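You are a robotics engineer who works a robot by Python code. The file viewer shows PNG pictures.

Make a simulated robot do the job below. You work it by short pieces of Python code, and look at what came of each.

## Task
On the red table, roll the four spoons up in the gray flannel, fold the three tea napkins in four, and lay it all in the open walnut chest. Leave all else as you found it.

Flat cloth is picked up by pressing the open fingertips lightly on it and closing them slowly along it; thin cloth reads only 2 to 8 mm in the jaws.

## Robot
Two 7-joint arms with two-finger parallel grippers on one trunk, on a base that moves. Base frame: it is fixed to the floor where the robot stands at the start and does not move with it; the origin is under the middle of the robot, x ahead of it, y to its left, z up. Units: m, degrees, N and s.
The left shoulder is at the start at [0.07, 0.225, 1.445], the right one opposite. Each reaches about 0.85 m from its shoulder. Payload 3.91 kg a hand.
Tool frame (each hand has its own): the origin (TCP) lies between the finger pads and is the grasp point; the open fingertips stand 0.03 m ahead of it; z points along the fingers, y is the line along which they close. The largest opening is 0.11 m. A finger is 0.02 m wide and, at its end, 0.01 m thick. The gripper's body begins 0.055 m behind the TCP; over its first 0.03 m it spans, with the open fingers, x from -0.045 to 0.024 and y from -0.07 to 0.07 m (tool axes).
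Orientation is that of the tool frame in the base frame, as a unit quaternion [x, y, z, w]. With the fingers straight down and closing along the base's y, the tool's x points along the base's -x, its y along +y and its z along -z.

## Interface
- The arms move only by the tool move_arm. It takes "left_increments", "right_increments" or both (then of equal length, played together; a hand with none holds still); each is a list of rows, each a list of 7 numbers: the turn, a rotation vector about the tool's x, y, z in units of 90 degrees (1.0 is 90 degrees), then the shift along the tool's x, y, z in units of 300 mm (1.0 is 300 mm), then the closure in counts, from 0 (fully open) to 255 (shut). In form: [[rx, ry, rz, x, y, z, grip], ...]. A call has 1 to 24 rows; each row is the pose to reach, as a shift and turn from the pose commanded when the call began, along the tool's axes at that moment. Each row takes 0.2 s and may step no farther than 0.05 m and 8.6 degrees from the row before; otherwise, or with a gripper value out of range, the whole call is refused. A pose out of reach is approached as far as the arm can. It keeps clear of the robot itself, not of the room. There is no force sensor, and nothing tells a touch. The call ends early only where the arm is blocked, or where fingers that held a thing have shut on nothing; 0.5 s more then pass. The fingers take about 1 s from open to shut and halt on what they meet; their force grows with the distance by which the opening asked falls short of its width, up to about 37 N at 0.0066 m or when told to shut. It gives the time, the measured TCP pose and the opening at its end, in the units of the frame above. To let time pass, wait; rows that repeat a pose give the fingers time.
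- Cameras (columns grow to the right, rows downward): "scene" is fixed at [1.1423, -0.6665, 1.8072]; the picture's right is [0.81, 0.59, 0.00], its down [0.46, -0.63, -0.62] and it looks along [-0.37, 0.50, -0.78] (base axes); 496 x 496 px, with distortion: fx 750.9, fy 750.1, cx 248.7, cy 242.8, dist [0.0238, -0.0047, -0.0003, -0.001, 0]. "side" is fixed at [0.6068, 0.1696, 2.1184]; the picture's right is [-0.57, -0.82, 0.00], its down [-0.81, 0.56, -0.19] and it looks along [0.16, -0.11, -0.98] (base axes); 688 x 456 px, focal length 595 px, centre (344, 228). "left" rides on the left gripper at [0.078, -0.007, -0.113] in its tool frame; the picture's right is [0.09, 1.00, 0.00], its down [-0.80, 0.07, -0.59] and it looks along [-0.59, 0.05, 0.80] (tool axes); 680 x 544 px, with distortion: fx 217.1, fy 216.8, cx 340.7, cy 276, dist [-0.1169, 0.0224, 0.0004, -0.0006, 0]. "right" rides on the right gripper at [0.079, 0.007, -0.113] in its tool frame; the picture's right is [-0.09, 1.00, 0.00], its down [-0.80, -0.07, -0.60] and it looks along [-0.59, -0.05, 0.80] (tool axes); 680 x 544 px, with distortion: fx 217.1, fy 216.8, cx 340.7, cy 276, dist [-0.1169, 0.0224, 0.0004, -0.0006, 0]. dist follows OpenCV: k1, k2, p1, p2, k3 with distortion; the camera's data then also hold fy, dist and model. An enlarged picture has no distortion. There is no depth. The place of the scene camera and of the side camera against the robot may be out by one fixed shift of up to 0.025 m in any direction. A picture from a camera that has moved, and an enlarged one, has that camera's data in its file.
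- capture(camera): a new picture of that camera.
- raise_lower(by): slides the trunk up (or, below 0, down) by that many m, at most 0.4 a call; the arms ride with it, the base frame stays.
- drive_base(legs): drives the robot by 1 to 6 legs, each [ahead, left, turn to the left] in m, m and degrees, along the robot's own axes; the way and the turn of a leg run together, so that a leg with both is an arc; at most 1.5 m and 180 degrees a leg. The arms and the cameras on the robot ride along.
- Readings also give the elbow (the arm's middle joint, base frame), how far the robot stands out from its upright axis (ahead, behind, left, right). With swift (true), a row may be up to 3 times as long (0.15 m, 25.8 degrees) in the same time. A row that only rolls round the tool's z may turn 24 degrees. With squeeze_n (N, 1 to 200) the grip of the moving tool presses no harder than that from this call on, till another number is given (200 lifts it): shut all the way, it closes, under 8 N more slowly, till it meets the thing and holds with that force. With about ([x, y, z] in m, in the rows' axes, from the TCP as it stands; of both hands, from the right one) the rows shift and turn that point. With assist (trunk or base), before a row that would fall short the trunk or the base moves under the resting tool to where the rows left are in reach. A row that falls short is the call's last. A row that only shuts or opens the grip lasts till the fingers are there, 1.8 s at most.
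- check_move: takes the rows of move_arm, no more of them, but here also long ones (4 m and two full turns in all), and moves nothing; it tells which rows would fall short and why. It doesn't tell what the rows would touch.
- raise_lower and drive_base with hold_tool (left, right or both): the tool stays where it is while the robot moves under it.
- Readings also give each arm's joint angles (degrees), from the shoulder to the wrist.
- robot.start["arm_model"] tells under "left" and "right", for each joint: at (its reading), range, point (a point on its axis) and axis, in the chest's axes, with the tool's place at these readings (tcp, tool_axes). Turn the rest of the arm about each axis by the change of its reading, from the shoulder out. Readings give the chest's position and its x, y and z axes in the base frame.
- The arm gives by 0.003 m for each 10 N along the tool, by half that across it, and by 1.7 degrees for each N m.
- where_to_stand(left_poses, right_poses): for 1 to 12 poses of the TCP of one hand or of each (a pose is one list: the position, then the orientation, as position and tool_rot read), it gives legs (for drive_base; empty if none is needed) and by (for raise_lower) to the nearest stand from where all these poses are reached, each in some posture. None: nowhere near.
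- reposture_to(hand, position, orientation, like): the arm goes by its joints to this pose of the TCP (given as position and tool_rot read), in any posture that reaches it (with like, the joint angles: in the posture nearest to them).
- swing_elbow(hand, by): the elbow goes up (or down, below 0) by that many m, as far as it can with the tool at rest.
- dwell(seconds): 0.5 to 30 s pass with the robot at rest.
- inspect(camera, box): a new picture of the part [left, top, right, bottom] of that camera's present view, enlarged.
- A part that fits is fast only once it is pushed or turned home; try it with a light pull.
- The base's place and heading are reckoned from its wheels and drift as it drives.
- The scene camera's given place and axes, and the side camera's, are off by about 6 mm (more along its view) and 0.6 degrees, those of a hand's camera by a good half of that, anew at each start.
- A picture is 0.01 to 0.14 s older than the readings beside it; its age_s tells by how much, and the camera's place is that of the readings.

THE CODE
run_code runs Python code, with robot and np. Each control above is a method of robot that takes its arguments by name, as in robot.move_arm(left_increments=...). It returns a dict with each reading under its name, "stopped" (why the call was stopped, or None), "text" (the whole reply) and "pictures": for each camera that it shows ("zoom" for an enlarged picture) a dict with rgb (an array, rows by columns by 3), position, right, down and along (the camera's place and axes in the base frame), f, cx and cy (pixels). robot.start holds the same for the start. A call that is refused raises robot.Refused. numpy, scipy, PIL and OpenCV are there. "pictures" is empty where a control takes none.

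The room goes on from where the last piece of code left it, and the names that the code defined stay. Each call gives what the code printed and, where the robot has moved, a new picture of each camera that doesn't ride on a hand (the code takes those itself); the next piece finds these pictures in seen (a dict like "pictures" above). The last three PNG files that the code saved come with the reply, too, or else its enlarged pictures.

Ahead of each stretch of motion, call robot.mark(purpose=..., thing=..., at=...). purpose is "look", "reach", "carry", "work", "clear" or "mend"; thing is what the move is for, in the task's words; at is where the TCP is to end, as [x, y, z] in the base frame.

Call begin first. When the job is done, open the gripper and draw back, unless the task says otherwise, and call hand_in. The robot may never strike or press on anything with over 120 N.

Request:
begin()

```text
The code runs in /workdir/runs/start0.
time_s: 0.0
left_position: [0.543, 0.2849, 0.9763]
left_tool_rot: [0.0, 1.0, 0.002, 0.0]
left_gripper_width: 0.11
left_joint angles: [17.8, 2.3, 7.8, 75.3, -0.2, -93.0, -8.0]
left_elbow: [0.181, 0.24, 1.166]
right_position: [0.4438, -0.2011, 0.9906]
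right_tool_rot: [0.001, 1.0, 0.001, -0.001]
right_gripper_width: 0.11
right_joint angles: [1.4, -7.5, 9.3, 97.9, -44.8, -101.1, 35.2]
right_elbow: [0.097, -0.189, 1.148]
trunk travel left (down, up): [-0.94, 0.0]
robot x, y, heading: [-0.0, 0.0002, 0.1]
stands out: [0.59, 0.26, 0.36, 0.3]
chest position: [0.007, -0.008, 1.4462]
chest axes: [[1.0, 0.0, -0.0048], [0.0, 1.0, 0.0055], [0.0048, -0.0055, 1.0]]
at 0 s; pictures: scene, side
```

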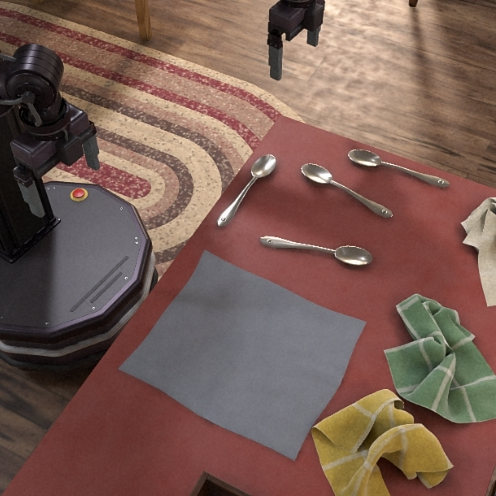

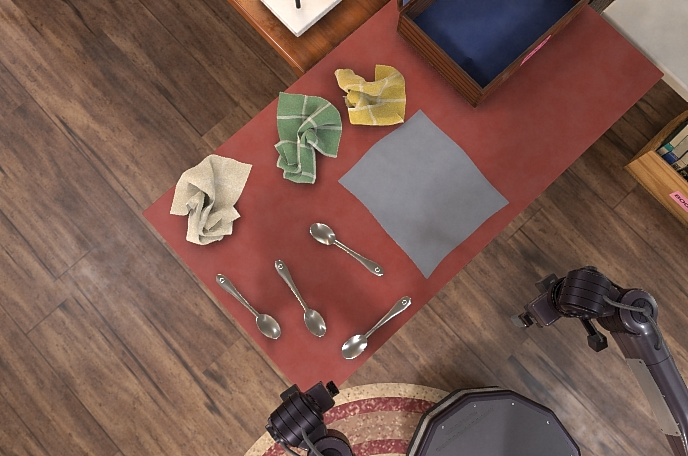

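```python
import numpy as np, json
from PIL import Image
print(robot.start.keys())
for k,v in robot.start.items():
    if k not in('pictures','text'): print(k,v)
for c,p in robot.start['pictures'].items():
    print(c,{k:v for k,v in p.items() if k!='rgb'})
print([m for m in dir(robot) if not m.startswith('_')])
L0=robot.capture(camera='left');R0=robot.capture(camera='right')
for c,r in(('left',L0),('right',R0)):
    p=r['pictures'][c]; print({k:v for k,v in p.items() if k!='rgb'}); Image.fromarray(p['rgb']).save(c+'.png')
```

```text
dict_keys(['stopped', 'text', 'time_s', 'left_position', 'left_tool_rot', 'left_gripper_width', 'left_joint angles', 'left_elbow', 'right_position', 'right_tool_rot', 'right_gripper_width', 'right_joint angles', 'right_elbow', 'trunk travel left (down, up)', 'robot x, y, heading', 'stands out', 'chest position', 'chest axes', 'pictures', 'arm_model'])
stopped None
time_s 0.0
left_position [0.543, 0.2849, 0.9763]
left_tool_rot [0.0, 1.0, 0.002, 0.0]
left_gripper_width 0.11
left_joint angles [17.8, 2.3, 7.8, 75.3, -0.2, -93.0, -8.0]
left_elbow [0.181, 0.24, 1.166]
right_position [0.4438, -0.2011, 0.9906]
right_tool_rot [0.001, 1.0, 0.001, -0.001]
right_gripper_width 0.11
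right_joint angles [1.4, -7.5, 9.3, 97.9, -44.8, -101.1, 35.2]
right_elbow [0.097, -0.189, 1.148]
trunk travel left (down, up) [-0.94, 0.0]
robot x, y, heading [-0.0, 0.0002, 0.1]
stands out [0.59, 0.26, 0.36, 0.3]
chest position [0.007, -0.008, 1.4462]
chest axes [[1.0, 0.0, -0.0048], [0.0, 1.0, 0.0055], [0.0048, -0.0055, 1.0]]
arm_model {'left': {'at': [17.81, 2.32, 7.83, 75.26, -0.15, -92.99, -8.02], 'range': [[-66.0, 170.0], [-23.0, 147.0], [-147.0, 147.0], [2.0, 144.0], [-84.0, 84.0], [-115.0, 115.0], [-172.0, 172.0]], 'point': [[0.063, 0.163, -0.0018], [0.063, 0.233, -0.0022], [0.091, 0.2361, -0.0877], [0.1749, 0.2463, -0.281], [0.4577, 0.2868, -0.2838], [0.5318, 0.2973, -0.2793], [0.5324, 0.2968, -0.3343]], 'axis': [[0.0, -1.0, 0.0055], [0.9506, 0.0017, 0.3105], [-0.3103, -0.0351, 0.95], [0.1419, -0.9898, 0.0097], [-0.0609, 0.0011, 0.9981], [0.1393, -0.9902, 0.0096], [-0.0093, 0.0083, 0.9999]], 'slides': [False, False, False, False, False, False, False], 'tcp': [0.5336, 0.2957, -0.4693], 'tool_axes': [[-1.0, 0.0002, -0.0093], [0.0002, 1.0, -0.0083], [0.0093, -0.0083, -0.9999]]}, 'right': {'at': [1.43, -7.45, 9.26, 97.92, -44.83, -101.05, 35.17], 'range': [[-66.0, 170.0], [-23.0, 147.0], [-147.0, 147.0], [2.0, 144.0], [-84.0, 84.0], [-115.0, 115.0], [-172.0, 172.0]], 'point': [[0.063, -0.147, -0.0001], [0.063, -0.217, 0.0003], [0.0657, -0.2058, -0.089], [0.0916, -0.1829, -0.2971], [0.3724, -0.2308, -0.2751], [0.4325, -0.1883, -0.2605], [0.433, -0.1889, -0.3155]], 'axis': [[0.0, -1.0, 0.0055], [-0.9996, -0.0001, -0.0298], [0.0296, 0.1243, -0.9918], [-0.157, -0.9793, -0.1274], [0.1654, 0.1011, -0.981], [0.5751, -0.818, 0.0127], [0.0087, -0.0093, -0.9999]], 'slides': [False, False, False, False, False, False, False], 'tcp': [0.4342, -0.1901, -0.4505], 'tool_axes': [[-1.0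, 0.0011, -0.0088], [0.0012, 1.0, -0.0093], [0.0087, -0.0093, -0.9999]]}}
scene {'position': array([ 1.1423, -0.6665,  1.8072]), 'right': array([0.8086, 0.5884, 0.    ]), 'down': array([ 0.4596, -0.6316, -0.6244]), 'along': array([-0.3674,  0.5049, -0.7811]), 'f': 750.9, 'cx': 248.7, 'cy': 242.8, 'fy': 750.1, 'dist': array([ 0.0238, -0.0047, -0.0003, -0.001 ,  0.    ]), 'model': 'radial', 'age_s': 0.104}
right {'position': array([ 0.3657, -0.194 ,  1.1042]), 'right': array([0.0908, 0.9958, 0.0035]), 'down': array([ 0.8011, -0.0752,  0.5937]), 'along': array([ 0.5916, -0.0511, -0.8046]), 'f': 217.1, 'cx': 340.7, 'cy': 276.0, 'fy': 216.8, 'dist': array([-0.1169,  0.0224,  0.0004, -0.0006,  0.    ]), 'model': 'radial', 'age_s': 0.098}
left {'position': array([0.4652, 0.2783, 1.0891]), 'right': array([-0.0862,  0.9962,  0.0045]), 'down': array([0.8012, 0.0666, 0.5947]), 'along': array([ 0.5922,  0.0549, -0.8039]), 'f': 217.1, 'cx': 340.7, 'cy': 276.0, 'fy': 216.8, 'dist': array([-0.1169,  0.0224,  0.0004, -0.0006,  0.    ]), 'model': 'radial', 'age_s': 0.087}
side {'position': array([0.6068, 0.1696, 2.1184]), 'right': array([-0.5663, -0.8242,  0.    ]), 'down': array([-0.8091,  0.556 , -0.1903]), 'along': array([ 0.1569, -0.1078, -0.9817]), 'f': 595.4, 'cx': 344.0, 'cy': 228.0, 'age_s': 0.092}
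['Refused', 'start']
{'position': array([0.4652, 0.2783, 1.0891]), 'right': array([-0.0862,  0.9962,  0.0045]), 'down': array([0.8012, 0.0666, 0.5947]), 'along': array([ 0.5922,  0.0549, -0.8039]), 'f': 217.1, 'cx': 340.7, 'cy': 276.0, 'fy': 216.8, 'dist': array([-0.1169,  0.0224,  0.0004, -0.0006,  0.    ]), 'model': 'radial', 'age_s': 0.087}
{'position': array([ 0.3657, -0.194 ,  1.1042]), 'right': array([0.0908, 0.9958, 0.0035]), 'down': array([ 0.8011, -0.0752,  0.5937]), 'along': array([ 0.5916, -0.0511, -0.8046]), 'f': 217.1, 'cx': 340.7, 'cy': 276.0, 'fy': 216.8, 'dist': array([-0.1169,  0.0224,  0.0004, -0.0006,  0.    ]), 'model': 'radial', 'age_s': 0.098}
at 0 s; pictures: left.png, right.png
```

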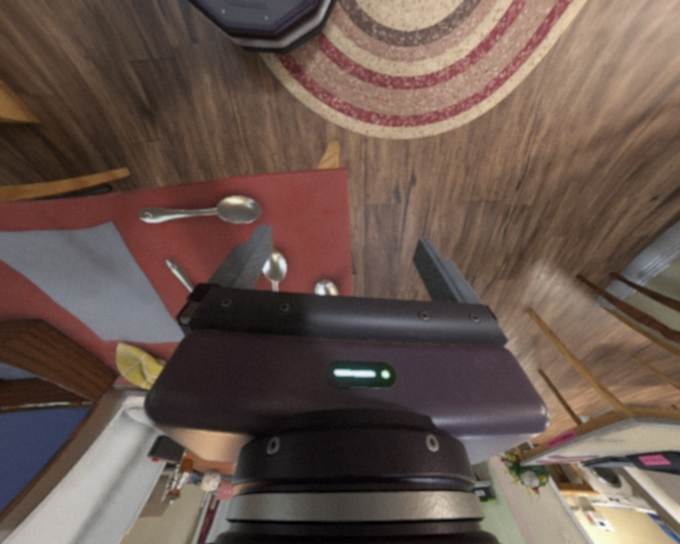

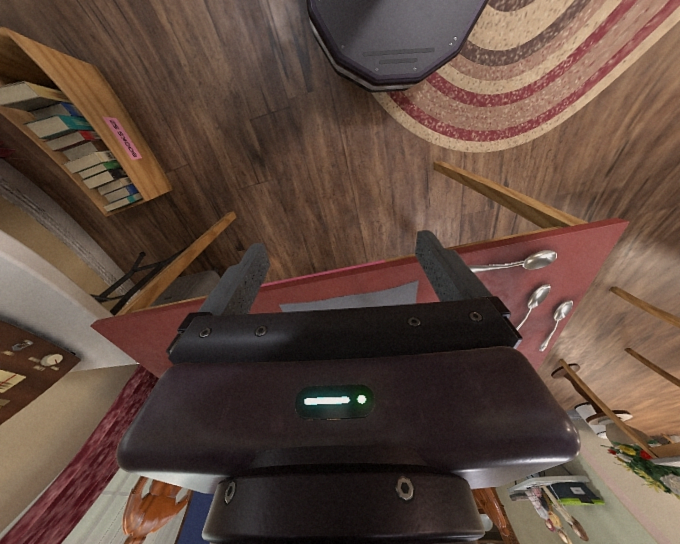

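```python
import cv2
def zoom(cam,box,name=None):
    r=robot.inspect(camera=cam,box=box); p=r['pictures']['zoom']
    if name: Image.fromarray(p['rgb']).save(name)
    return p
z1=zoom('side',[130,0,688,456],'a.png')
z2=zoom('side',[150,50,430,270],'b.png')
z3=zoom('side',[380,0,688,220],'c.png')
for z in (z1,z2,z3): print(z['rgb'].shape,{k:v for k,v in z.items() if k!='rgb'})
```

```text
(456, 688, 3) {'position': array([0.6068, 0.1696, 2.1184]), 'right': array([-0.5663, -0.8242,  0.    ]), 'down': array([-0.8091,  0.556 , -0.1903]), 'along': array([ 0.1569, -0.1078, -0.9817]), 'f': 595.4, 'cx': 344.0, 'cy': 228.0, 'age_s': 0.092}
(456, 688, 3) {'position': array([0.6068, 0.1696, 2.1184]), 'right': array([-0.5663, -0.8242,  0.    ]), 'down': array([-0.8091,  0.556 , -0.1903]), 'along': array([ 0.1569, -0.1078, -0.9817]), 'f': 1234.1, 'cx': 455.9, 'cy': 368.9, 'age_s': 0.092}
(456, 688, 3) {'position': array([0.6068, 0.1696, 2.1184]), 'right': array([-0.5663, -0.8242,  0.    ]), 'down': array([-0.8091,  0.556 , -0.1903]), 'along': array([ 0.1569, -0.1078, -0.9817]), 'f': 1234.1, 'cx': -25.0, 'cy': 472.6, 'age_s': 0.092}
at 0 s; pictures: a.png, b.png, c.png
```

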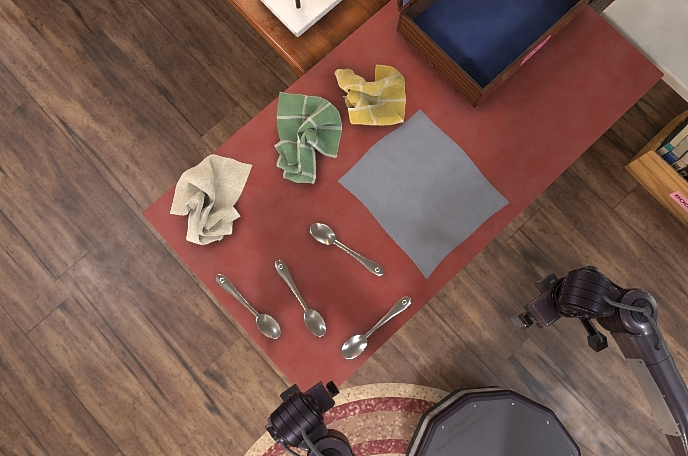

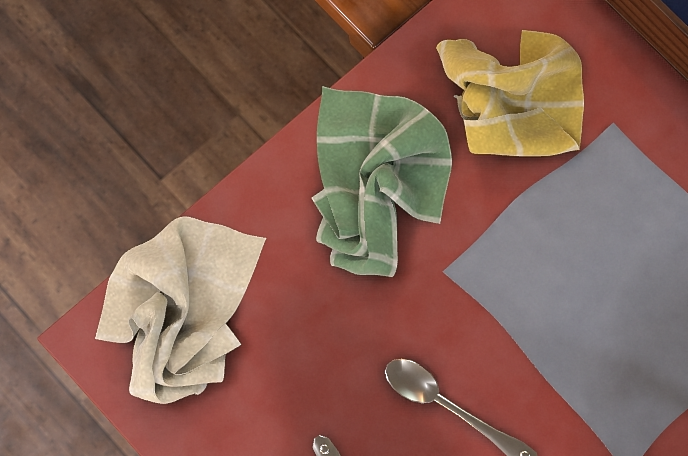

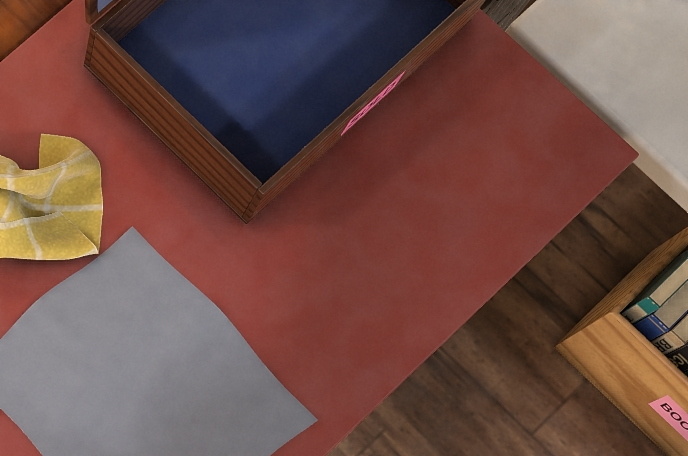

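```python
from scipy.spatial.transform import Rotation as Rot
def Kof(p): return np.array([[p['f'],0,p['cx']],[0,p.get('fy',p['f']),p['cy']],[0,0,1.]])
def Dof(p): return np.array(p.get('dist',np.zeros(5)),float)
def Rof(p): return np.array([p['right'],p['down'],p['along']],float).T
def ray(p,uv):
    n=cv2.undistortPointsIter(np.array([[uv]],float),Kof(p),Dof(p),None,None,(3,100,1e-9))[0,0]
    d=Rof(p)@np.array([n[0],n[1],1.]); return np.array(p['position'],float),d/np.linalg.norm(d)
def onz(p,uv,z):
    o,d=ray(p,uv); return o+d*(z-o[2])/d[2]
def proj(p,X):
    X=np.atleast_2d(np.array(X,float)); c=(X-p['position'])@Rof(p)
    uv,_=cv2.projectPoints(c.reshape(-1,1,3),np.zeros(3),np.zeros(3),Kof(p),Dof(p)); return uv.reshape(-1,2)
def tri(*obs):
    A=np.zeros((3,3));b=np.zeros(3);rs=[ray(p,uv) for p,uv in obs]
    for o,d in rs:
        M=np.eye(3)-np.outer(d,d);A+=M;b+=M@o
    X=np.linalg.solve(A,b); return X.round(4),[round(float(np.linalg.norm(np.cross(X-o,d))),4) for o,d in rs]
S=robot.start['pictures']; sc,sd=S['scene'],S['side']; lc=L0['pictures']['left']; rc=R0['pictures']['right']
for a,b in [((205,250),(427,278)),((366,321),(338,181)),((294,460),(420,110)),((119,369),(509,203))]:
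    print(tri((sc,a),(sd,b)))
print(tri((sc,(281,116)),(lc,(347,168)),(rc,(629,220))))
print(tri((lc,(347,168)),(rc,(629,220))))
print(tri((lc,(114,222)),(rc,(419,281))))
zoom('scene',[200,100,496,396],'a.png');zoom('scene',[280,260,496,496],'b.png')
zoom('left',[0,130,400,400],'c.png');
```

```text
(array([ 0.6172, -0.0662,  0.7933]), [0.0035, 0.0035])
(array([ 0.9139, -0.0286,  0.794 ]), [0.0036, 0.0036])
(array([ 0.9486, -0.2866,  0.7908]), [0.0032, 0.0032])
(array([ 0.6509, -0.3232,  0.7887]), [0.0028, 0.0028])
(array([0.5193, 0.2939, 0.7894]), [0.0044, 0.0062, 0.0035])
(array([0.516 , 0.291 , 0.7948]), [0.0036, 0.0036])
(array([ 0.6112, -0.072 ,  0.7949]), [0.0053, 0.0053])
at 0 s; pictures: a.png, b.png, c.png
```

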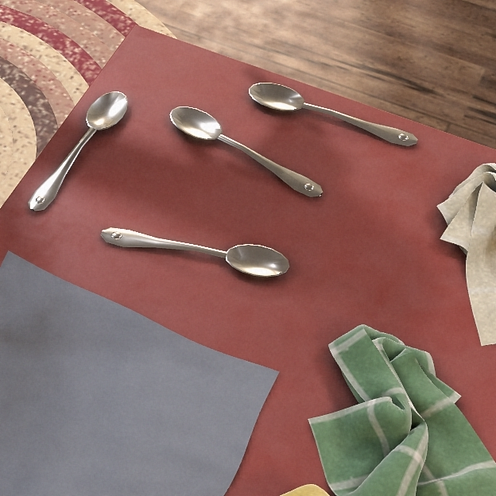

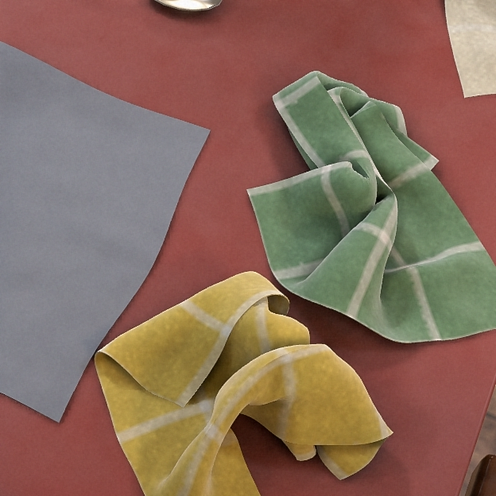

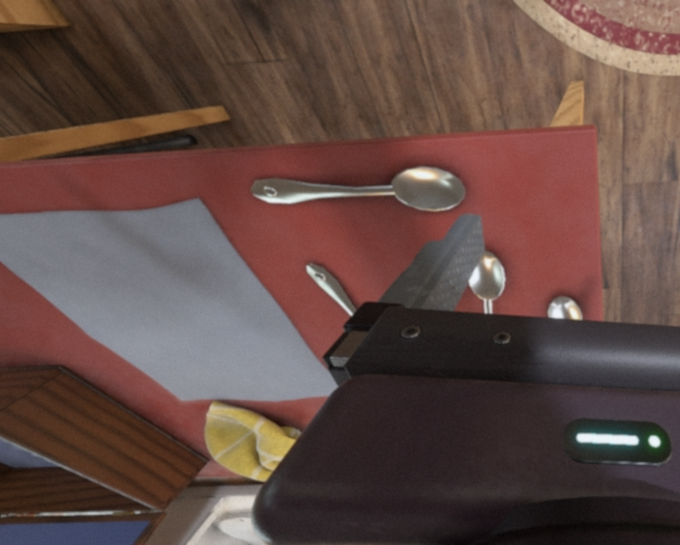

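```python
ZT=0.79
def ortho(p,x0,x1,y0,y1,res=0.001,z=None,grid=0.05,name=None):
    # picture: up = +x, left = +y
    z=ZT if z is None else z
    xs=np.arange(x1,x0,-res); ys=np.arange(y1,y0,-res)
    X,Y=np.meshgrid(xs,ys,indexing='ij'); P=np.stack([X,Y,np.full_like(X,z)],-1).reshape(-1,3)
    c=(P-p['position'])@Rof(p); n=c[:,:2]/np.maximum(c[:,2:],1e-6); k=Dof(p); r2=(n**2).sum(1)
    rad=1+k[0]*r2+k[1]*r2**2
    u=n[:,0]*rad+2*k[2]*n[:,0]*n[:,1]+k[3]*(r2+2*n[:,0]**2); v=n[:,1]*rad+k[2]*(r2+2*n[:,1]**2)+2*k[3]*n[:,0]*n[:,1]
    u=u*p['f']+p['cx']; v=v*p.get('fy',p['f'])+p['cy']; u[c[:,2]<0.01]=-10
    im=cv2.remap(p['rgb'],u.reshape(X.shape).astype('f4'),v.reshape(X.shape).astype('f4'),cv2.INTER_CUBIC)
    if grid:
        ov=im.copy()
        for x in np.arange(np.ceil(x0/grid)*grid,x1,grid):
            r=int(round((x1-x)/res)); cv2.line(ov,(0,r),(im.shape[1],r),(255,255,255),1)
        for y in np.arange(np.ceil(y0/grid)*grid,y1,grid):
            q=int(round((y1-y)/res)); cv2.line(ov,(q,0),(q,im.shape[0]),(255,255,255),1)
        im=cv2.addWeighted(ov,0.25,im,0.75,0)
        for x in np.arange(np.ceil(x0/grid)*grid,x1,grid):
            cv2.putText(im,'%.2f'%x,(2,int((x1-x)/res)-2),0,0.38,(0,255,255),1)
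        for y in np.arange(np.ceil(y0/grid)*grid,y1,grid):
            cv2.putText(im,'%.2f'%y,(int((y1-y)/res)+1,11),0,0.38,(0,255,255),1)
    if name: Image.fromarray(im).save(name)
    return im
ortho(sd,0.4,1.35,-0.95,0.5,res=0.0012,grid=0.1,name='a.png');
ortho(sc,0.4,1.35,-0.95,0.5,res=0.0012,grid=0.1,name='b.png');
z=zoom('right',[0,200,340,544],'c.png')
```

```text
at 0 s; pictures: a.png, b.png, c.png
```

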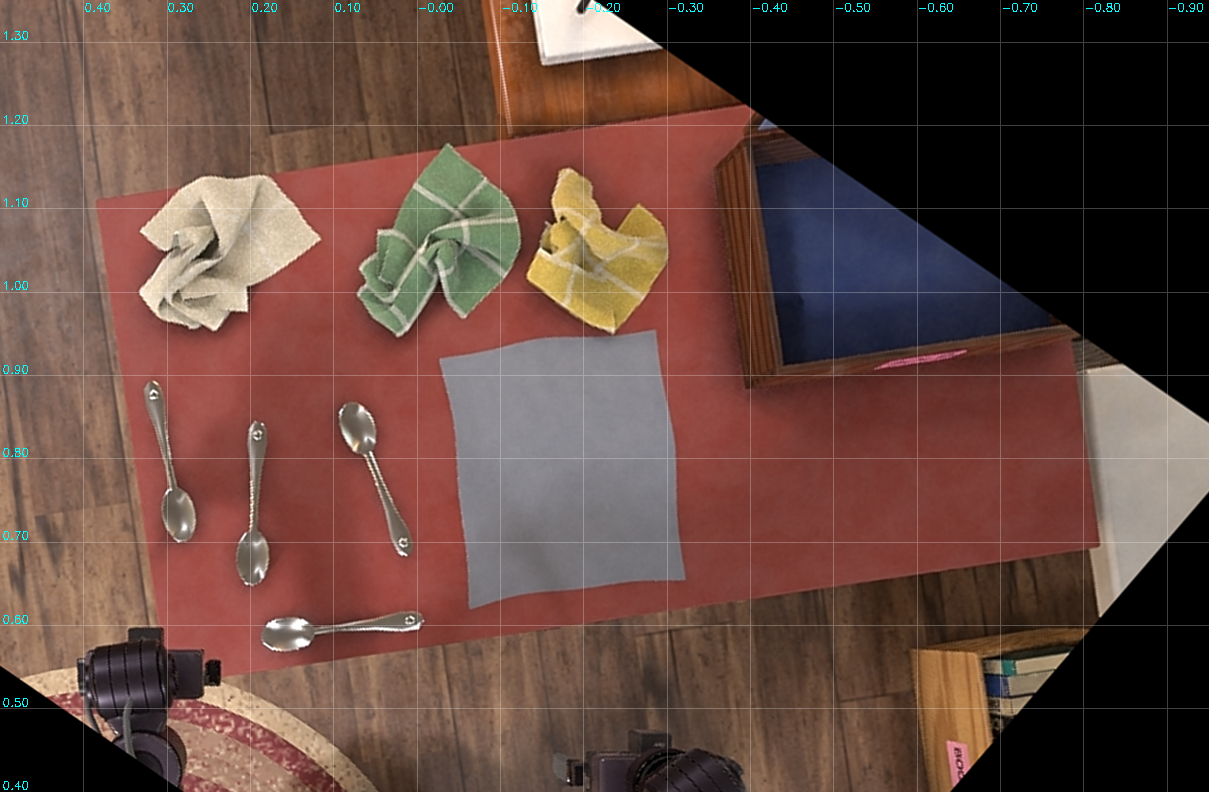

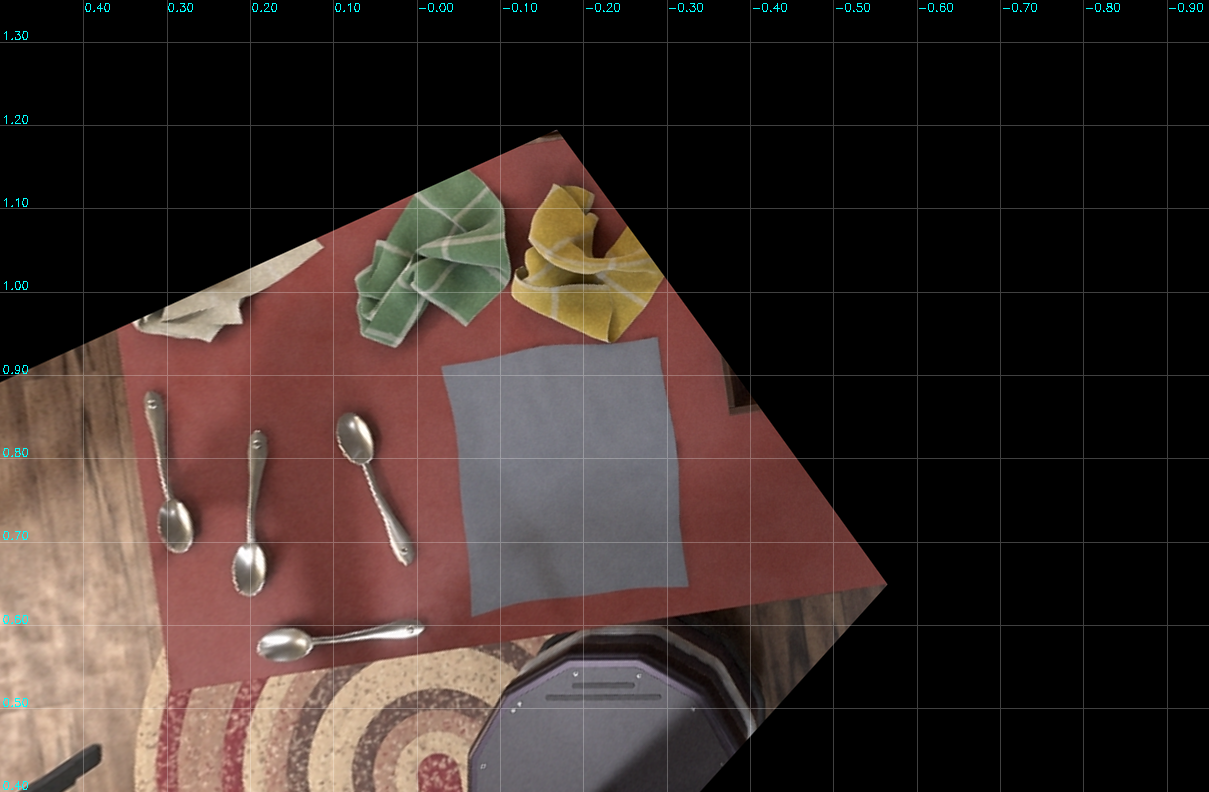

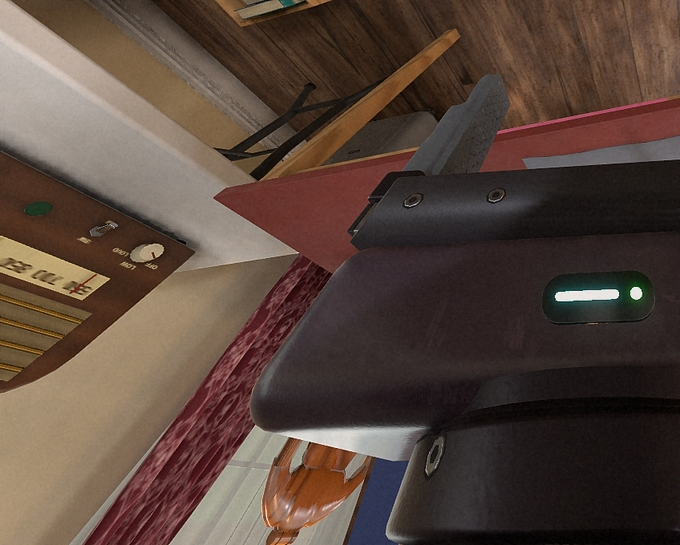

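```python
zb=zoom('side',[140,148,290,252],'a.png');zg=zoom('side',[235,86,385,190],'b.png');zy=zoom('side',[310,52,440,138],'c.png')
```

```text
at 0 s; pictures: a.png, b.png, c.png
```

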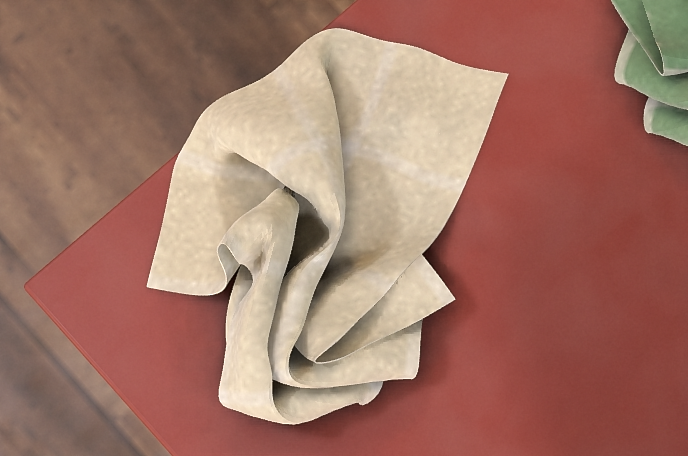

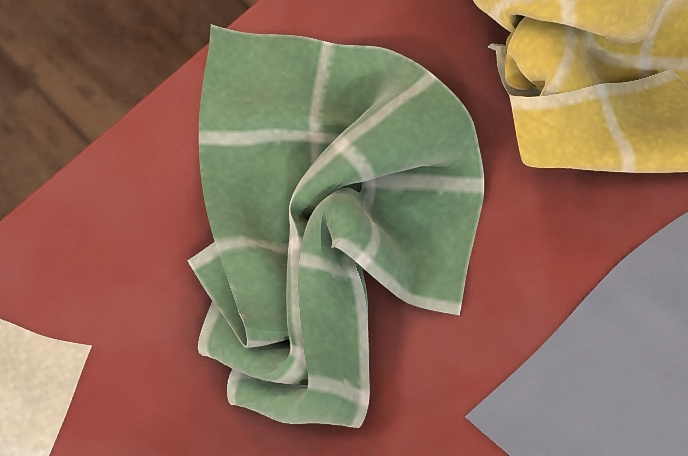

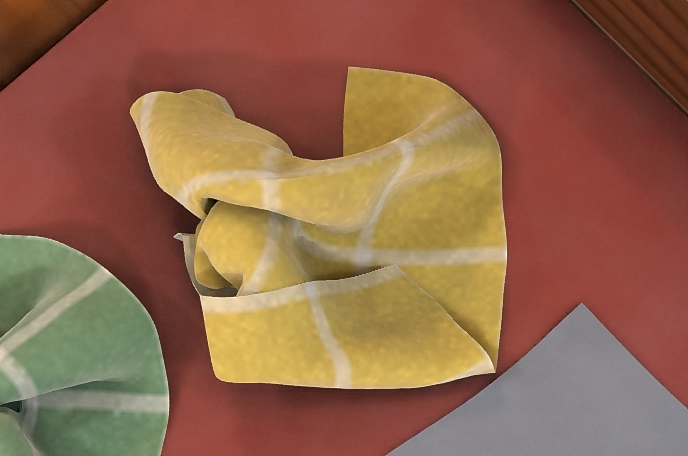

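```python
zg2=zoom('scene',[366,285,496,430],'a.png');zy2=zoom('scene',[305,360,465,496],'b.png');zs2=zoom('scene',[205,120,455,290],'c.png')
```

```text
at 0 s; pictures: a.png, b.png, c.png
```

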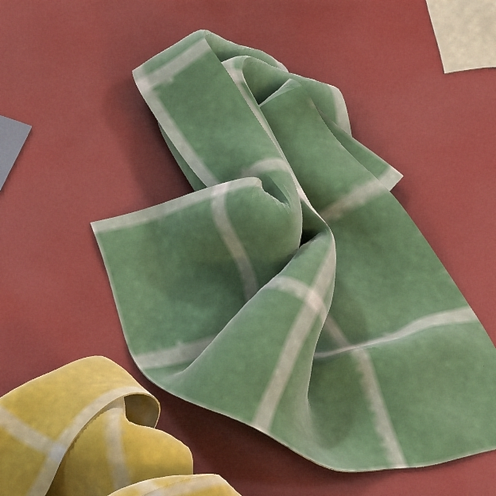

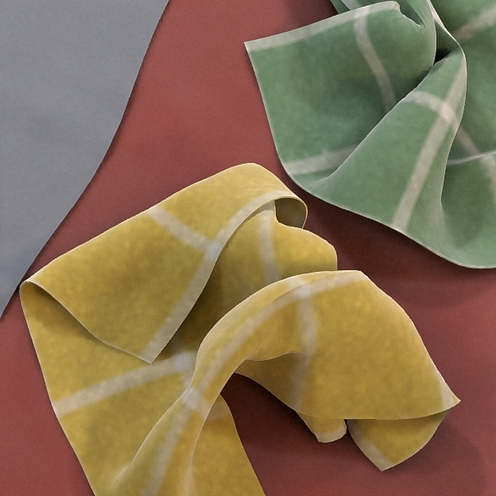

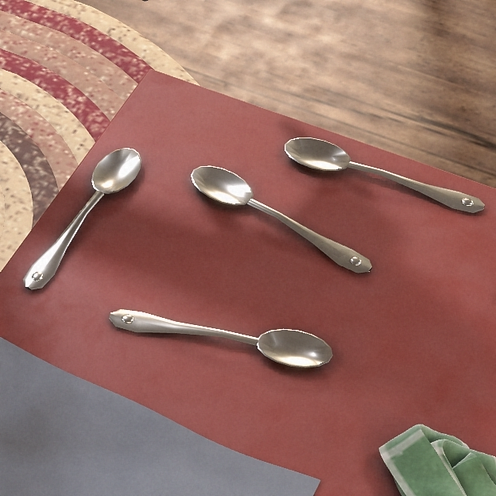

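```python
zsp=zoom('side',[195,212,435,371],'a.png');zfl=zoom('side',[290,105,560,284],'b.png');zch=zoom('side',[385,0,605,146],'c.png')
```

```text
at 0 s; pictures: a.png, b.png, c.png
```

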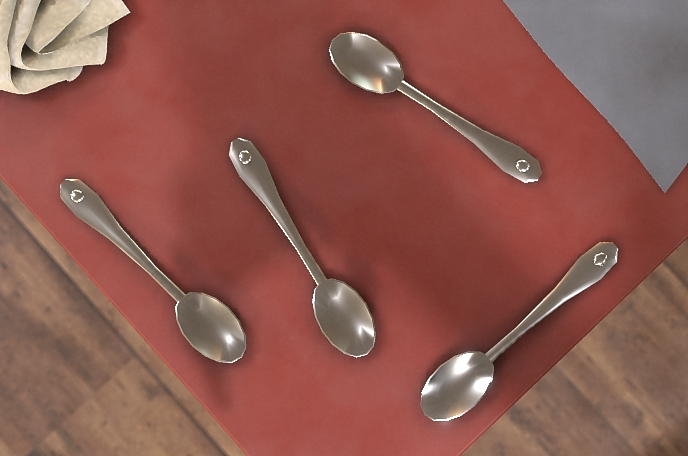

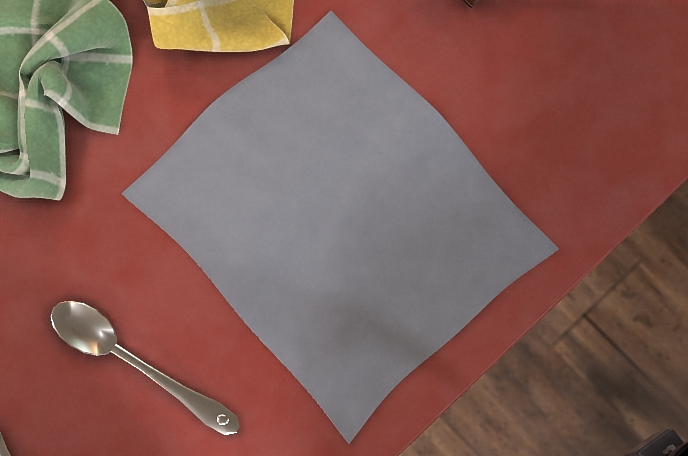

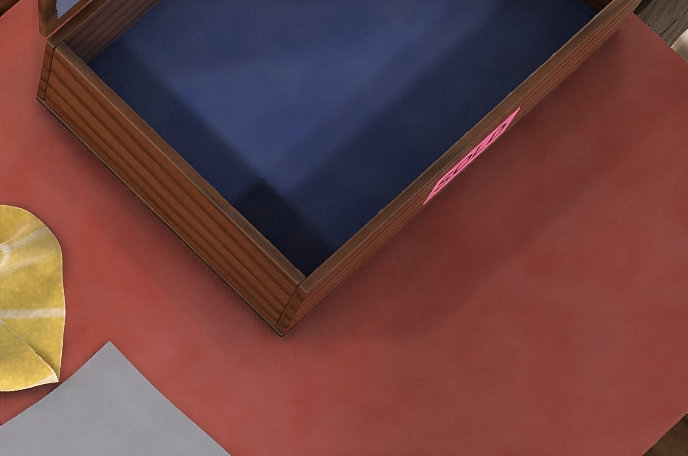

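```python
zc1=zoom('scene',[160,400,280,496],'a.png');zc2=zoom('left',[0,280,240,520],'b.png');zfl2=zoom('scene',[110,220,380,490],'c.png')
```

```text
at 0 s; pictures: a.png, b.png, c.png
```

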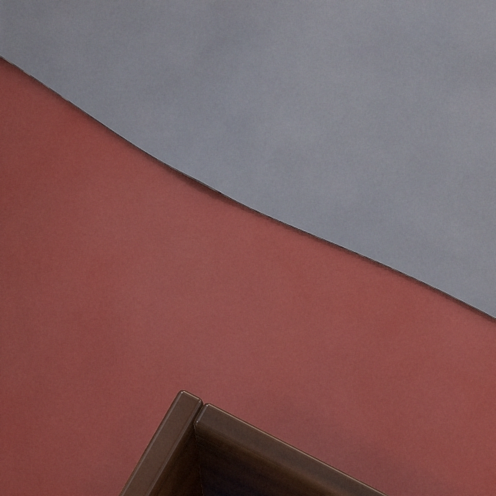

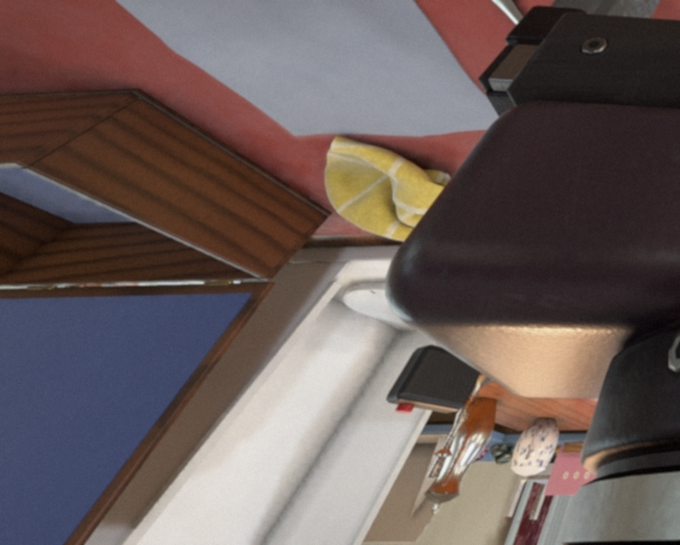

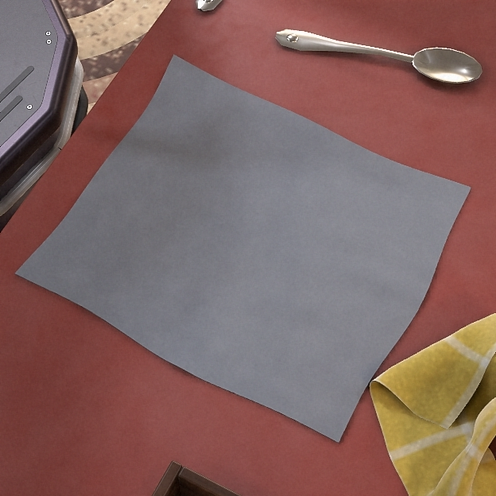

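```python
np.set_printoptions(precision=4,suppress=True)
print('rim corner',tri((zc1,(181,390)),(zch,(308,293))))
print('bottom nl',onz(zch,(281,335),ZT),'bottom fl',onz(zch,(38,100),ZT))
for z in (0.87,0.88):
  print(z,'rim nl',onz(zch,(308,293),z),'rim fl',onz(zch,(46,38),z),'rim near dir',onz(zch,(640,0),z),'inner nl',onz(zch,(305,275),z))
print('floor fl',onz(zch,(88,62),0.802),'floor far',onz(zch,(160,0),0.802),'floor right',onz(zch,(582,0),0.802),onz(zch,(597,12),0.802))
print('table',[onz(sd,q,ZT) for q in[(144,213),(663,74),(345,385),(587,6)]])
O=np.array([0.521,0.297,0]);TH=8.4;EU=np.array([np.cos(np.radians(TH)),np.sin(np.radians(TH)),0]);EV=np.array([-EU[1],EU[0],0]);EZ=np.array([0,0,1.])
AM=robot.start['arm_model']
def fk(h,q):
    m=AM[h];T=np.eye(4);pts=[];axs=[]
    for i in range(7):
        a=np.array(m['axis'][i]);a/=np.linalg.norm(a);p=np.array(m['point'][i])
        pts.append(T[:3,:3]@p+T[:3,3]);axs.append(T[:3,:3]@a)
        Ri=Rot.from_rotvec(a*np.radians(q[i]-m['at'][i])).as_matrix();Ti=np.eye(4);Ti[:3,:3]=Ri;Ti[:3,3]=p-Ri@p;T=T@Ti
    return T[:3,:3]@np.array(m['tcp'])+T[:3,3],T[:3,:3]@np.array(m['tool_axes']).T,np.array(pts),np.array(axs)
def ik(h,p,R,q0=None,n=80):
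    m=AM[h];rg=np.array(m['range']);q=np.array(m['at'] if q0 is None else q0,float)
    for it in range(n):
        P,Q,pts,axs=fk(h,q);e=np.r_[p-P,0.2*Rot.from_matrix(R@Q.T).as_rotvec()]
        if np.linalg.norm(e)<3e-4:break
        J=np.vstack([np.cross(axs,P-pts).T,0.2*axs.T])
        for _ in range(2):
            dq=np.degrees(J.T@np.linalg.solve(J@J.T+2e-4*np.eye(6),e));b=((q<=rg[:,0]+2.01)&(dq<0))|((q>=rg[:,1]-2.01)&(dq>0));J[:,b]=0
        dq*=min(1,12/np.abs(dq).max());q=np.clip(q+dq,rg[:,0]+2,rg[:,1]-2)
    return q,np.linalg.norm(e)
RD=np.diag([-1.,1,-1])
for cz in (1.446,1.35,1.28,1.2):
    print('chest z',cz)
    for dy in (0,-0.15,-0.3,-0.42,0.2,0.3):
        s=''
        for x in np.arange(0.2,0.76,0.05):
            q,e=ik('left',np.array([x,0.225+dy,0.82-cz]),RD); s+=(' %.2f'%x if e<1e-3 else '   - ')
        print('  dy %5.2f'%dy,s)
```

```text
rim corner (array([ 0.8787, -0.3972,  0.8731]), [0.0026, 0.0026])
bottom nl [ 0.8836 -0.3961  0.79  ] bottom fl [ 1.1456 -0.3568  0.79  ]
0.87 rim nl [ 0.8815 -0.3971  0.87  ] rim fl [ 1.1503 -0.3588  0.87  ] rim near dir [ 0.9268 -0.7383  0.87  ] inner nl [ 0.8937 -0.4036  0.87  ]
0.88 rim nl [ 0.8793 -0.3926  0.88  ] rim fl [ 1.1459 -0.3545  0.88  ] rim near dir [ 0.9243 -0.731   0.88  ] inner nl [ 0.8914 -0.399   0.88  ]
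floor fl [ 1.1449 -0.4025  0.802 ] floor far [ 1.156  -0.4796  0.802 ] floor right [ 0.9698 -0.7505  0.802 ] [ 0.9552 -0.7537  0.802 ]
table [array([1.1065, 0.3804, 0.79  ]), array([ 0.6962, -0.8179,  0.79  ]), array([0.5329, 0.2178, 0.79  ]), array([ 0.9386, -0.7807,  0.79  ])]
chest z 1.446
  dy  0.00  0.20 0.25 0.30 0.35 0.40 0.45 0.50 0.55   -    -    -    - 
  dy -0.15  0.20 0.25 0.30 0.35 0.40 0.45 0.50   -    -    -    -    - 
  dy -0.30  0.20 0.25 0.30 0.35 0.40 0.45   -    -    -    -    -    - 
  dy -0.42  0.20   -    -    -    -    -    -    -    -    -    -    - 
  dy  0.20  0.20 0.25 0.30 0.35 0.40 0.45 0.50   -    -    -    -    - 
  dy  0.30  0.20 0.25 0.30 0.35 0.40 0.45   -    -    -    -    -    - 
chest z 1.35
  dy  0.00  0.20 0.25 0.30 0.35 0.40 0.45 0.50 0.55 0.60   -    -    - 
  dy -0.15  0.20 0.25 0.30 0.35 0.40 0.45 0.50 0.55 0.60   -    -    - 
  dy -0.30  0.20 0.25 0.30 0.35 0.40 0.45 0.50   -    -    -    -    - 
  dy -0.42  0.20 0.25 0.30   -    -    -    -    -    -    -    -    - 
  dy  0.20  0.20 0.25 0.30 0.35 0.40 0.45 0.50 0.55   -    -    -    - 
  dy  0.30  0.20 0.25 0.30 0.35 0.40 0.45 0.50 0.55   -    -    -    - 
chest z 1.28
  dy  0.00  0.20 0.25 0.30 0.35 0.40 0.45 0.50 0.55 0.60 0.65   -    - 
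  dy -0.15  0.20 0.25 0.30 0.35 0.40 0.45 0.50 0.55 0.60   -    -    - 
  dy -0.30  0.20 0.25 0.30 0.35 0.40 0.45 0.50 0.55   -    -    -    - 
  dy -0.42  0.20 0.25 0.30   -    -    -    -    -    -    -    -    - 
  dy  0.20  0.20 0.25 0.30 0.35 0.40 0.45 0.50 0.55 0.60   -    -    - 
  dy  0.30  0.20 0.25 0.30 0.35 0.40 0.45 0.50 0.55   -    -    -    - 
chest z 1.2
  dy  0.00    -  0.25 0.30 0.35 0.40 0.45 0.50 0.55 0.60 0.65   -    - 
  dy -0.15  0.20 0.25 0.30 0.35 0.40 0.45 0.50 0.55 0.60 0.65   -    - 
  dy -0.30  0.20 0.25 0.30 0.35 0.40 0.45 0.50 0.55   -    -    -    - 
  dy -0.42  0.20 0.25 0.30   -    -    -    -    -    -    -    -    - 
  dy  0.20  0.20 0.25 0.30 0.35 0.40 0.45 0.50 0.55 0.60 0.65   -    - 
  dy  0.30  0.20 0.25 0.30 0.35 0.40 0.45 0.50 0.55 0.60   -    -    -
at 0 s; pictures: none, as the robot has not moved
```

```python
from scipy.spatial.transform import Slerp
from scipy.interpolate import PchipInterpolator
ST={};CMD={};GR={'left':0.11,'right':0.11};LOG=[]
def upd(r,reset=False):
    for k,v in r.items():
        if k not in('pictures','text'): ST[k]=v
    if reset:
        for h in('left','right'): CMD[h]=meas(h)
def meas(h): return np.array(ST[h+'_position'],float),Rot.from_quat(ST[h+'_tool_rot']).as_matrix()
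upd(robot.start,True)
def W(u,v,z): return O+EU*u+EV*v+EZ*z
def UV(P): P=np.array(P,float); return np.array([(P-O)@EU,(P-O)@EV,P[2]])
def Rt(yaw=0,pitch=0,roll=0):
    # yaw about z from the table's axes; pitch>0: fingertips lean ahead (in yawed frame); roll>0: fingertips lean left
    return (Rot.from_euler('z',TH+yaw,degrees=True)*Rot.from_euler('y',-pitch,degrees=True)*Rot.from_euler('x',roll,degrees=True)).as_matrix()@RD
def cnt(w): return float(np.clip(255*(1-w/0.11),0,255))
def rows_of(h,poses):
    p0,R0_=CMD[h]
    return [[*map(float,Rot.from_matrix(R0_.T@R).as_rotvec(degrees=True)/90),*map(float,R0_.T@(p-p0)/0.3),int(round(cnt(w)))] for p,R,w in poses]
def chk(left=None,right=None):
    kw={}
    if left: kw['left_increments']=rows_of('left',left)
    if right: kw['right_increments']=rows_of('right',right)
    r=robot.check_move(**kw); return r['text']
for dz in (0.146,):
  for x in (0.26,0.23,0.2):
    print(x,chk(left=[(np.array([x,0.14,0.82+dz]),RD,0.11)],right=[(np.array([x,-0.10,0.82+dz]),RD,0.11)]))
for P in [(0.617,-0.066,0),(0.914,-0.029,0),(0.949,-0.287,0),(0.651,-0.323,0),(0.881,-0.397,0),(1.148,-0.357,0),(0.96,-0.753,0)]: print(UV(P))
```

```text
0.26 every row is in reach
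0.23 every row is in reach
0.2 every row is in reach
[ 0.0419 -0.3731  0.    ]
[ 0.3412 -0.3799  0.    ]
[ 0.3381 -0.6403  0.    ]
[ 0.038  -0.6323  0.    ]
[ 0.2548 -0.7391  0.    ]
[ 0.5247 -0.7386  0.    ]
[ 0.2809 -1.1029  0.    ]
at 0 s; pictures: scene, side
```

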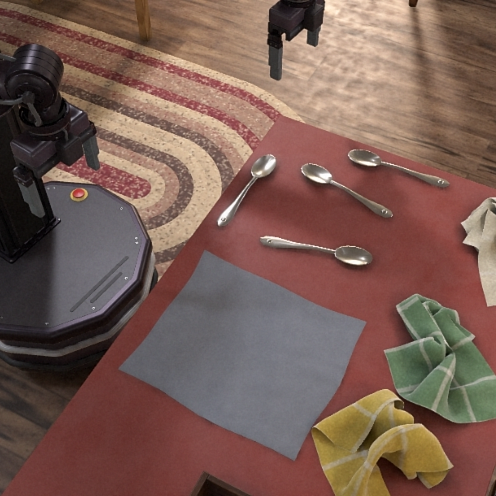

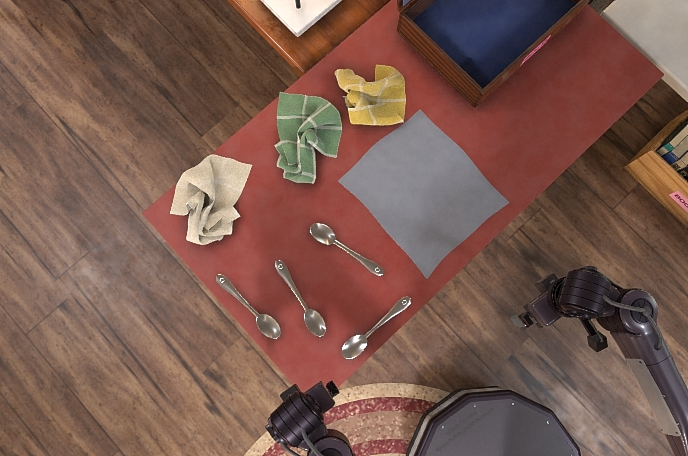

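```python
print('feet',UV(onz(rc,(437,165),0)),UV(onz(rc,(233,216),0)))
tgt=W(-0.19,-0.52,0)[:2]-np.array(ST['robot x, y, heading'][:2]);th=np.radians(TH-0.1)
V=np.array([[np.sin(th),-(1-np.cos(th))],[1-np.cos(th),np.sin(th)]])/th
a,l=np.linalg.solve(V,tgt);print(a,l)
robot.mark(purpose='reach',thing='spoons',at=W(0.353,-0.235,0.976).tolist())
r=robot.drive_base(legs=[[float(a),float(l),TH-0.1]]);upd(r,True);print(r['text'])
if not r['stopped']:
    r=robot.raise_lower(by=-0.14,hold_tool='both');upd(r,True);print(r['text'])
def cap(c,name=None):
    p=robot.capture(camera=c)['pictures'][c]
    if name: Image.fromarray(p['rgb']).save(name)
    return p
l1=cap('left','a.png');r1=cap('right','b.png')
```

```text
feet [ 0.0344 -0.0474  0.    ] [ 0.0364 -1.1214  0.    ]
0.39051296698468074 -0.27457258253125255
time_s: 3.7
left_position: [0.9024, 0.1143, 0.9746]
left_tool_rot: [-0.072, 0.997, 0.002, -0.001]
left_gripper_width: 0.11
left_joint angles: [18.0, 2.4, 6.8, 75.2, 0.2, -93.2, -7.4]
left_elbow: [0.551, 0.016, 1.166]
right_position: [0.8743, -0.3813, 0.9896]
right_tool_rot: [-0.072, 0.997, 0.001, -0.001]
right_gripper_width: 0.11
right_joint angles: [1.8, -7.6, 10.4, 97.5, -44.9, -101.0, 34.3]
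right_elbow: [0.531, -0.42, 1.148]
trunk travel left (down, up): [-0.94, 0.0]
robot x, y, heading: [0.4094, -0.2498, 8.2]
stands out: [0.59, 0.26, 0.36, 0.3]
chest position: [0.4117, -0.2464, 1.4448]
chest axes: [[0.9895, 0.1446, -0.0039], [-0.1446, 0.9895, -0.0001], [0.0039, 0.0007, 1.0]]
time_s: 4.5
left_position: [0.9019, 0.1146, 0.9748]
left_tool_rot: [-0.072, 0.997, 0.001, -0.001]
left_gripper_width: 0.11
left_joint angles: [18.0, 2.4, 7.1, 75.6, -1.2, -93.7, -6.3]
left_elbow: [0.551, 0.016, 1.163]
right_position: [0.8741, -0.3807, 0.9901]
right_tool_rot: [-0.072, 0.997, 0.001, -0.001]
right_gripper_width: 0.11
right_joint angles: [1.8, -8.0, 10.6, 98.0, -44.7, -101.6, 33.8]
right_elbow: [0.531, -0.418, 1.145]
right hand out of reach, approached as far as the arm can: row 1
trunk travel left (down, up): [-0.937, 0.003]
robot x, y, heading: [0.4094, -0.2498, 8.2]
stands out: [0.59, 0.26, 0.36, 0.29]
chest position: [0.411, -0.246, 1.4416]
chest axes: [[0.9895, 0.1447, -0.0035], [-0.1447, 0.9895, -0.0005], [0.0034, 0.001, 1.0]]
at 4 s; pictures: scene, side, a.png, b.png
```

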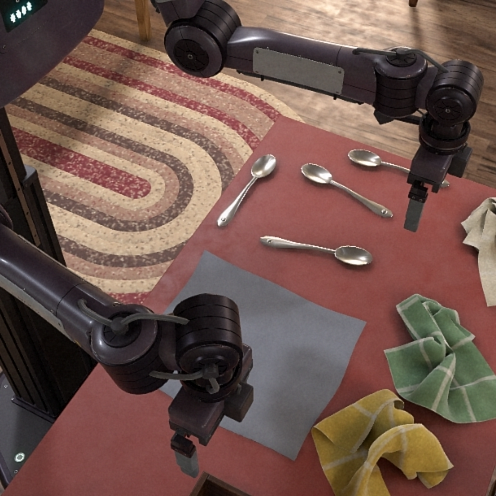

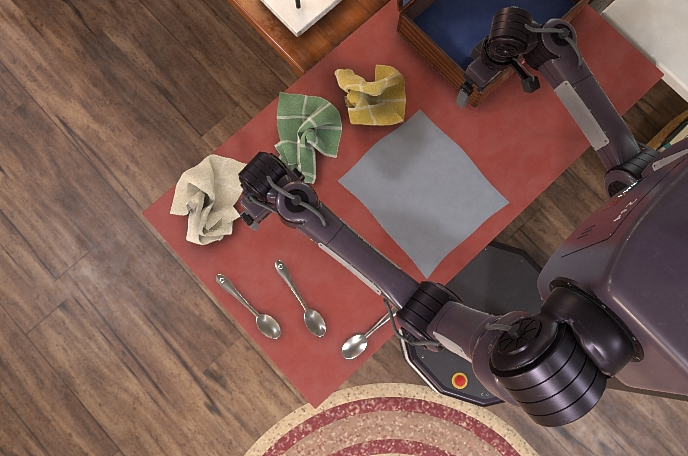

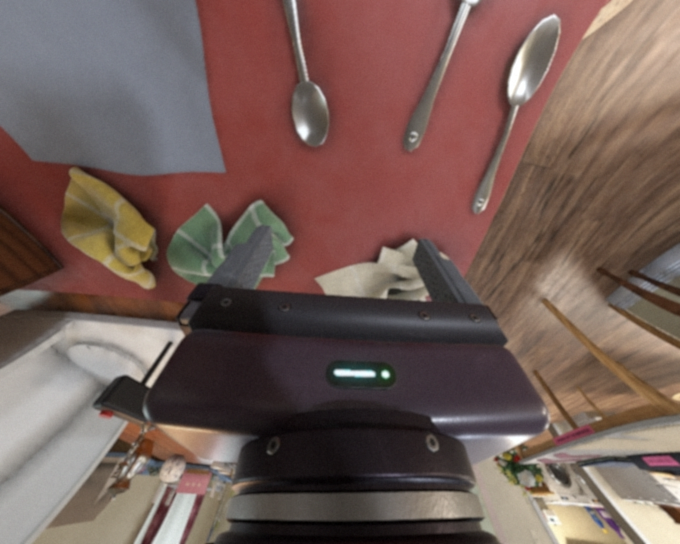

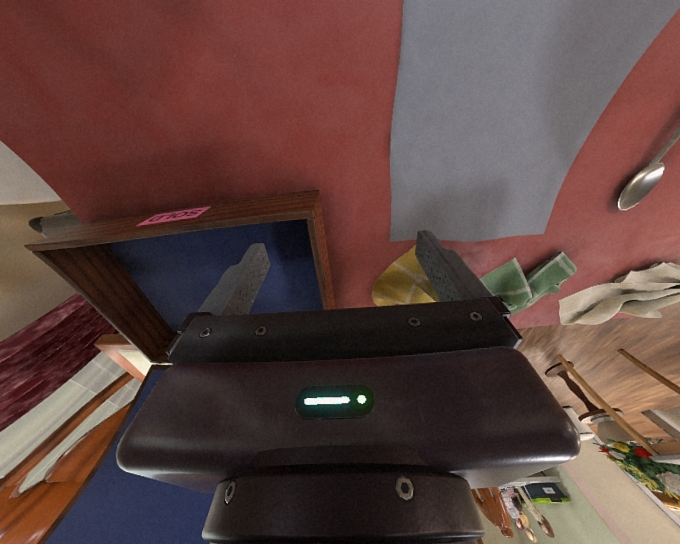

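```python
def tipcorners(h):
    p,R=meas(h);w=ST[h+'_gripper_width']/2
    return np.array([p+R@np.array([x,s*y,0.03]) for s in(1,-1) for y in(w,w+0.01) for x in(-0.01,0.01)])
def draw(p,X,name,col=(0,255,0),im=None,lab=False):
    im=p['rgb'].copy() if im is None else im
    for i,q in enumerate(proj(p,X)):
        if np.all(np.abs(q)<5000):
            cv2.circle(im,(int(round(q[0])),int(round(q[1]))),2,col,-1)
            if lab: cv2.putText(im,str(i),(int(q[0])+3,int(q[1])-3),0,0.4,col,1)
    if name: Image.fromarray(im).save(name)
    return im
za=zoom('scene',[380,160,463,243]);zb_=zoom('scene',[150,405,233,488]);zc=zoom('side',[425,50,540,126])
draw(za,tipcorners('left'),'a.png',lab=True);draw(zb_,tipcorners('right'),'b.png',lab=True);draw(zc,tipcorners('right'),'c.png',lab=True);
```

```text
at 4 s; pictures: a.png, b.png, c.png
```

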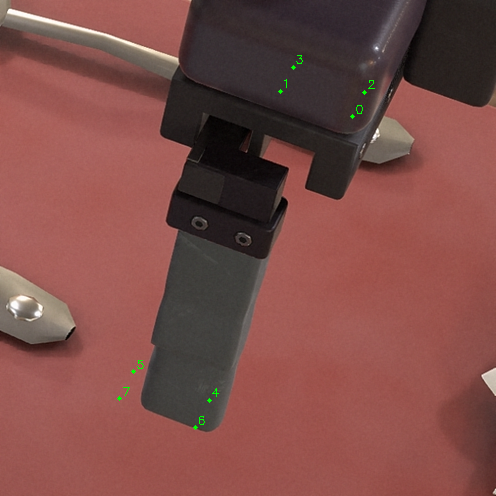

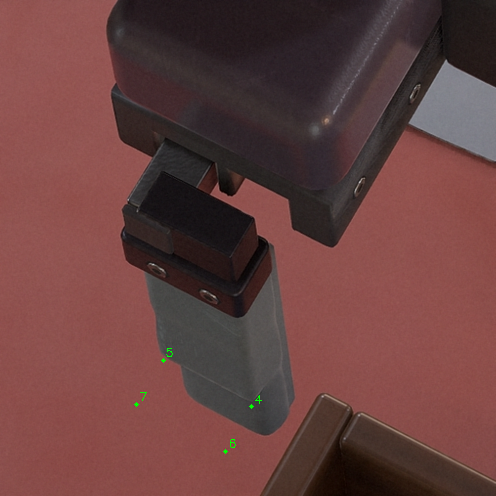

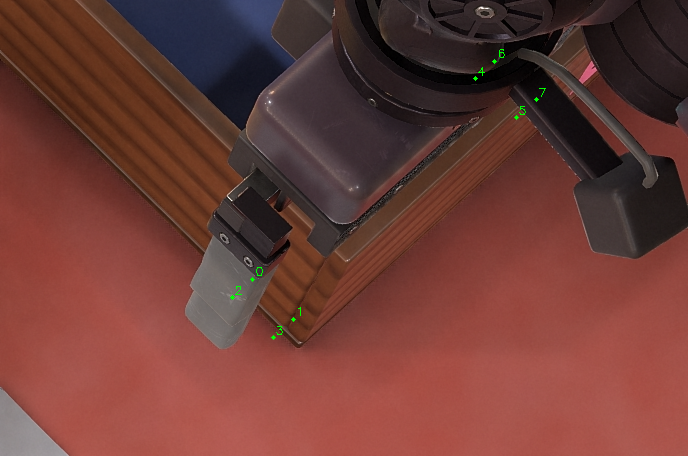

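```python
zl=zoom('left',[190,0,580,250],'a.png');zr=zoom('right',[300,110,680,350],'b.png')
zt=zoom('side',[260,330,400,423],'c.png')
```

```text
at 4 s; pictures: a.png, b.png, c.png
```

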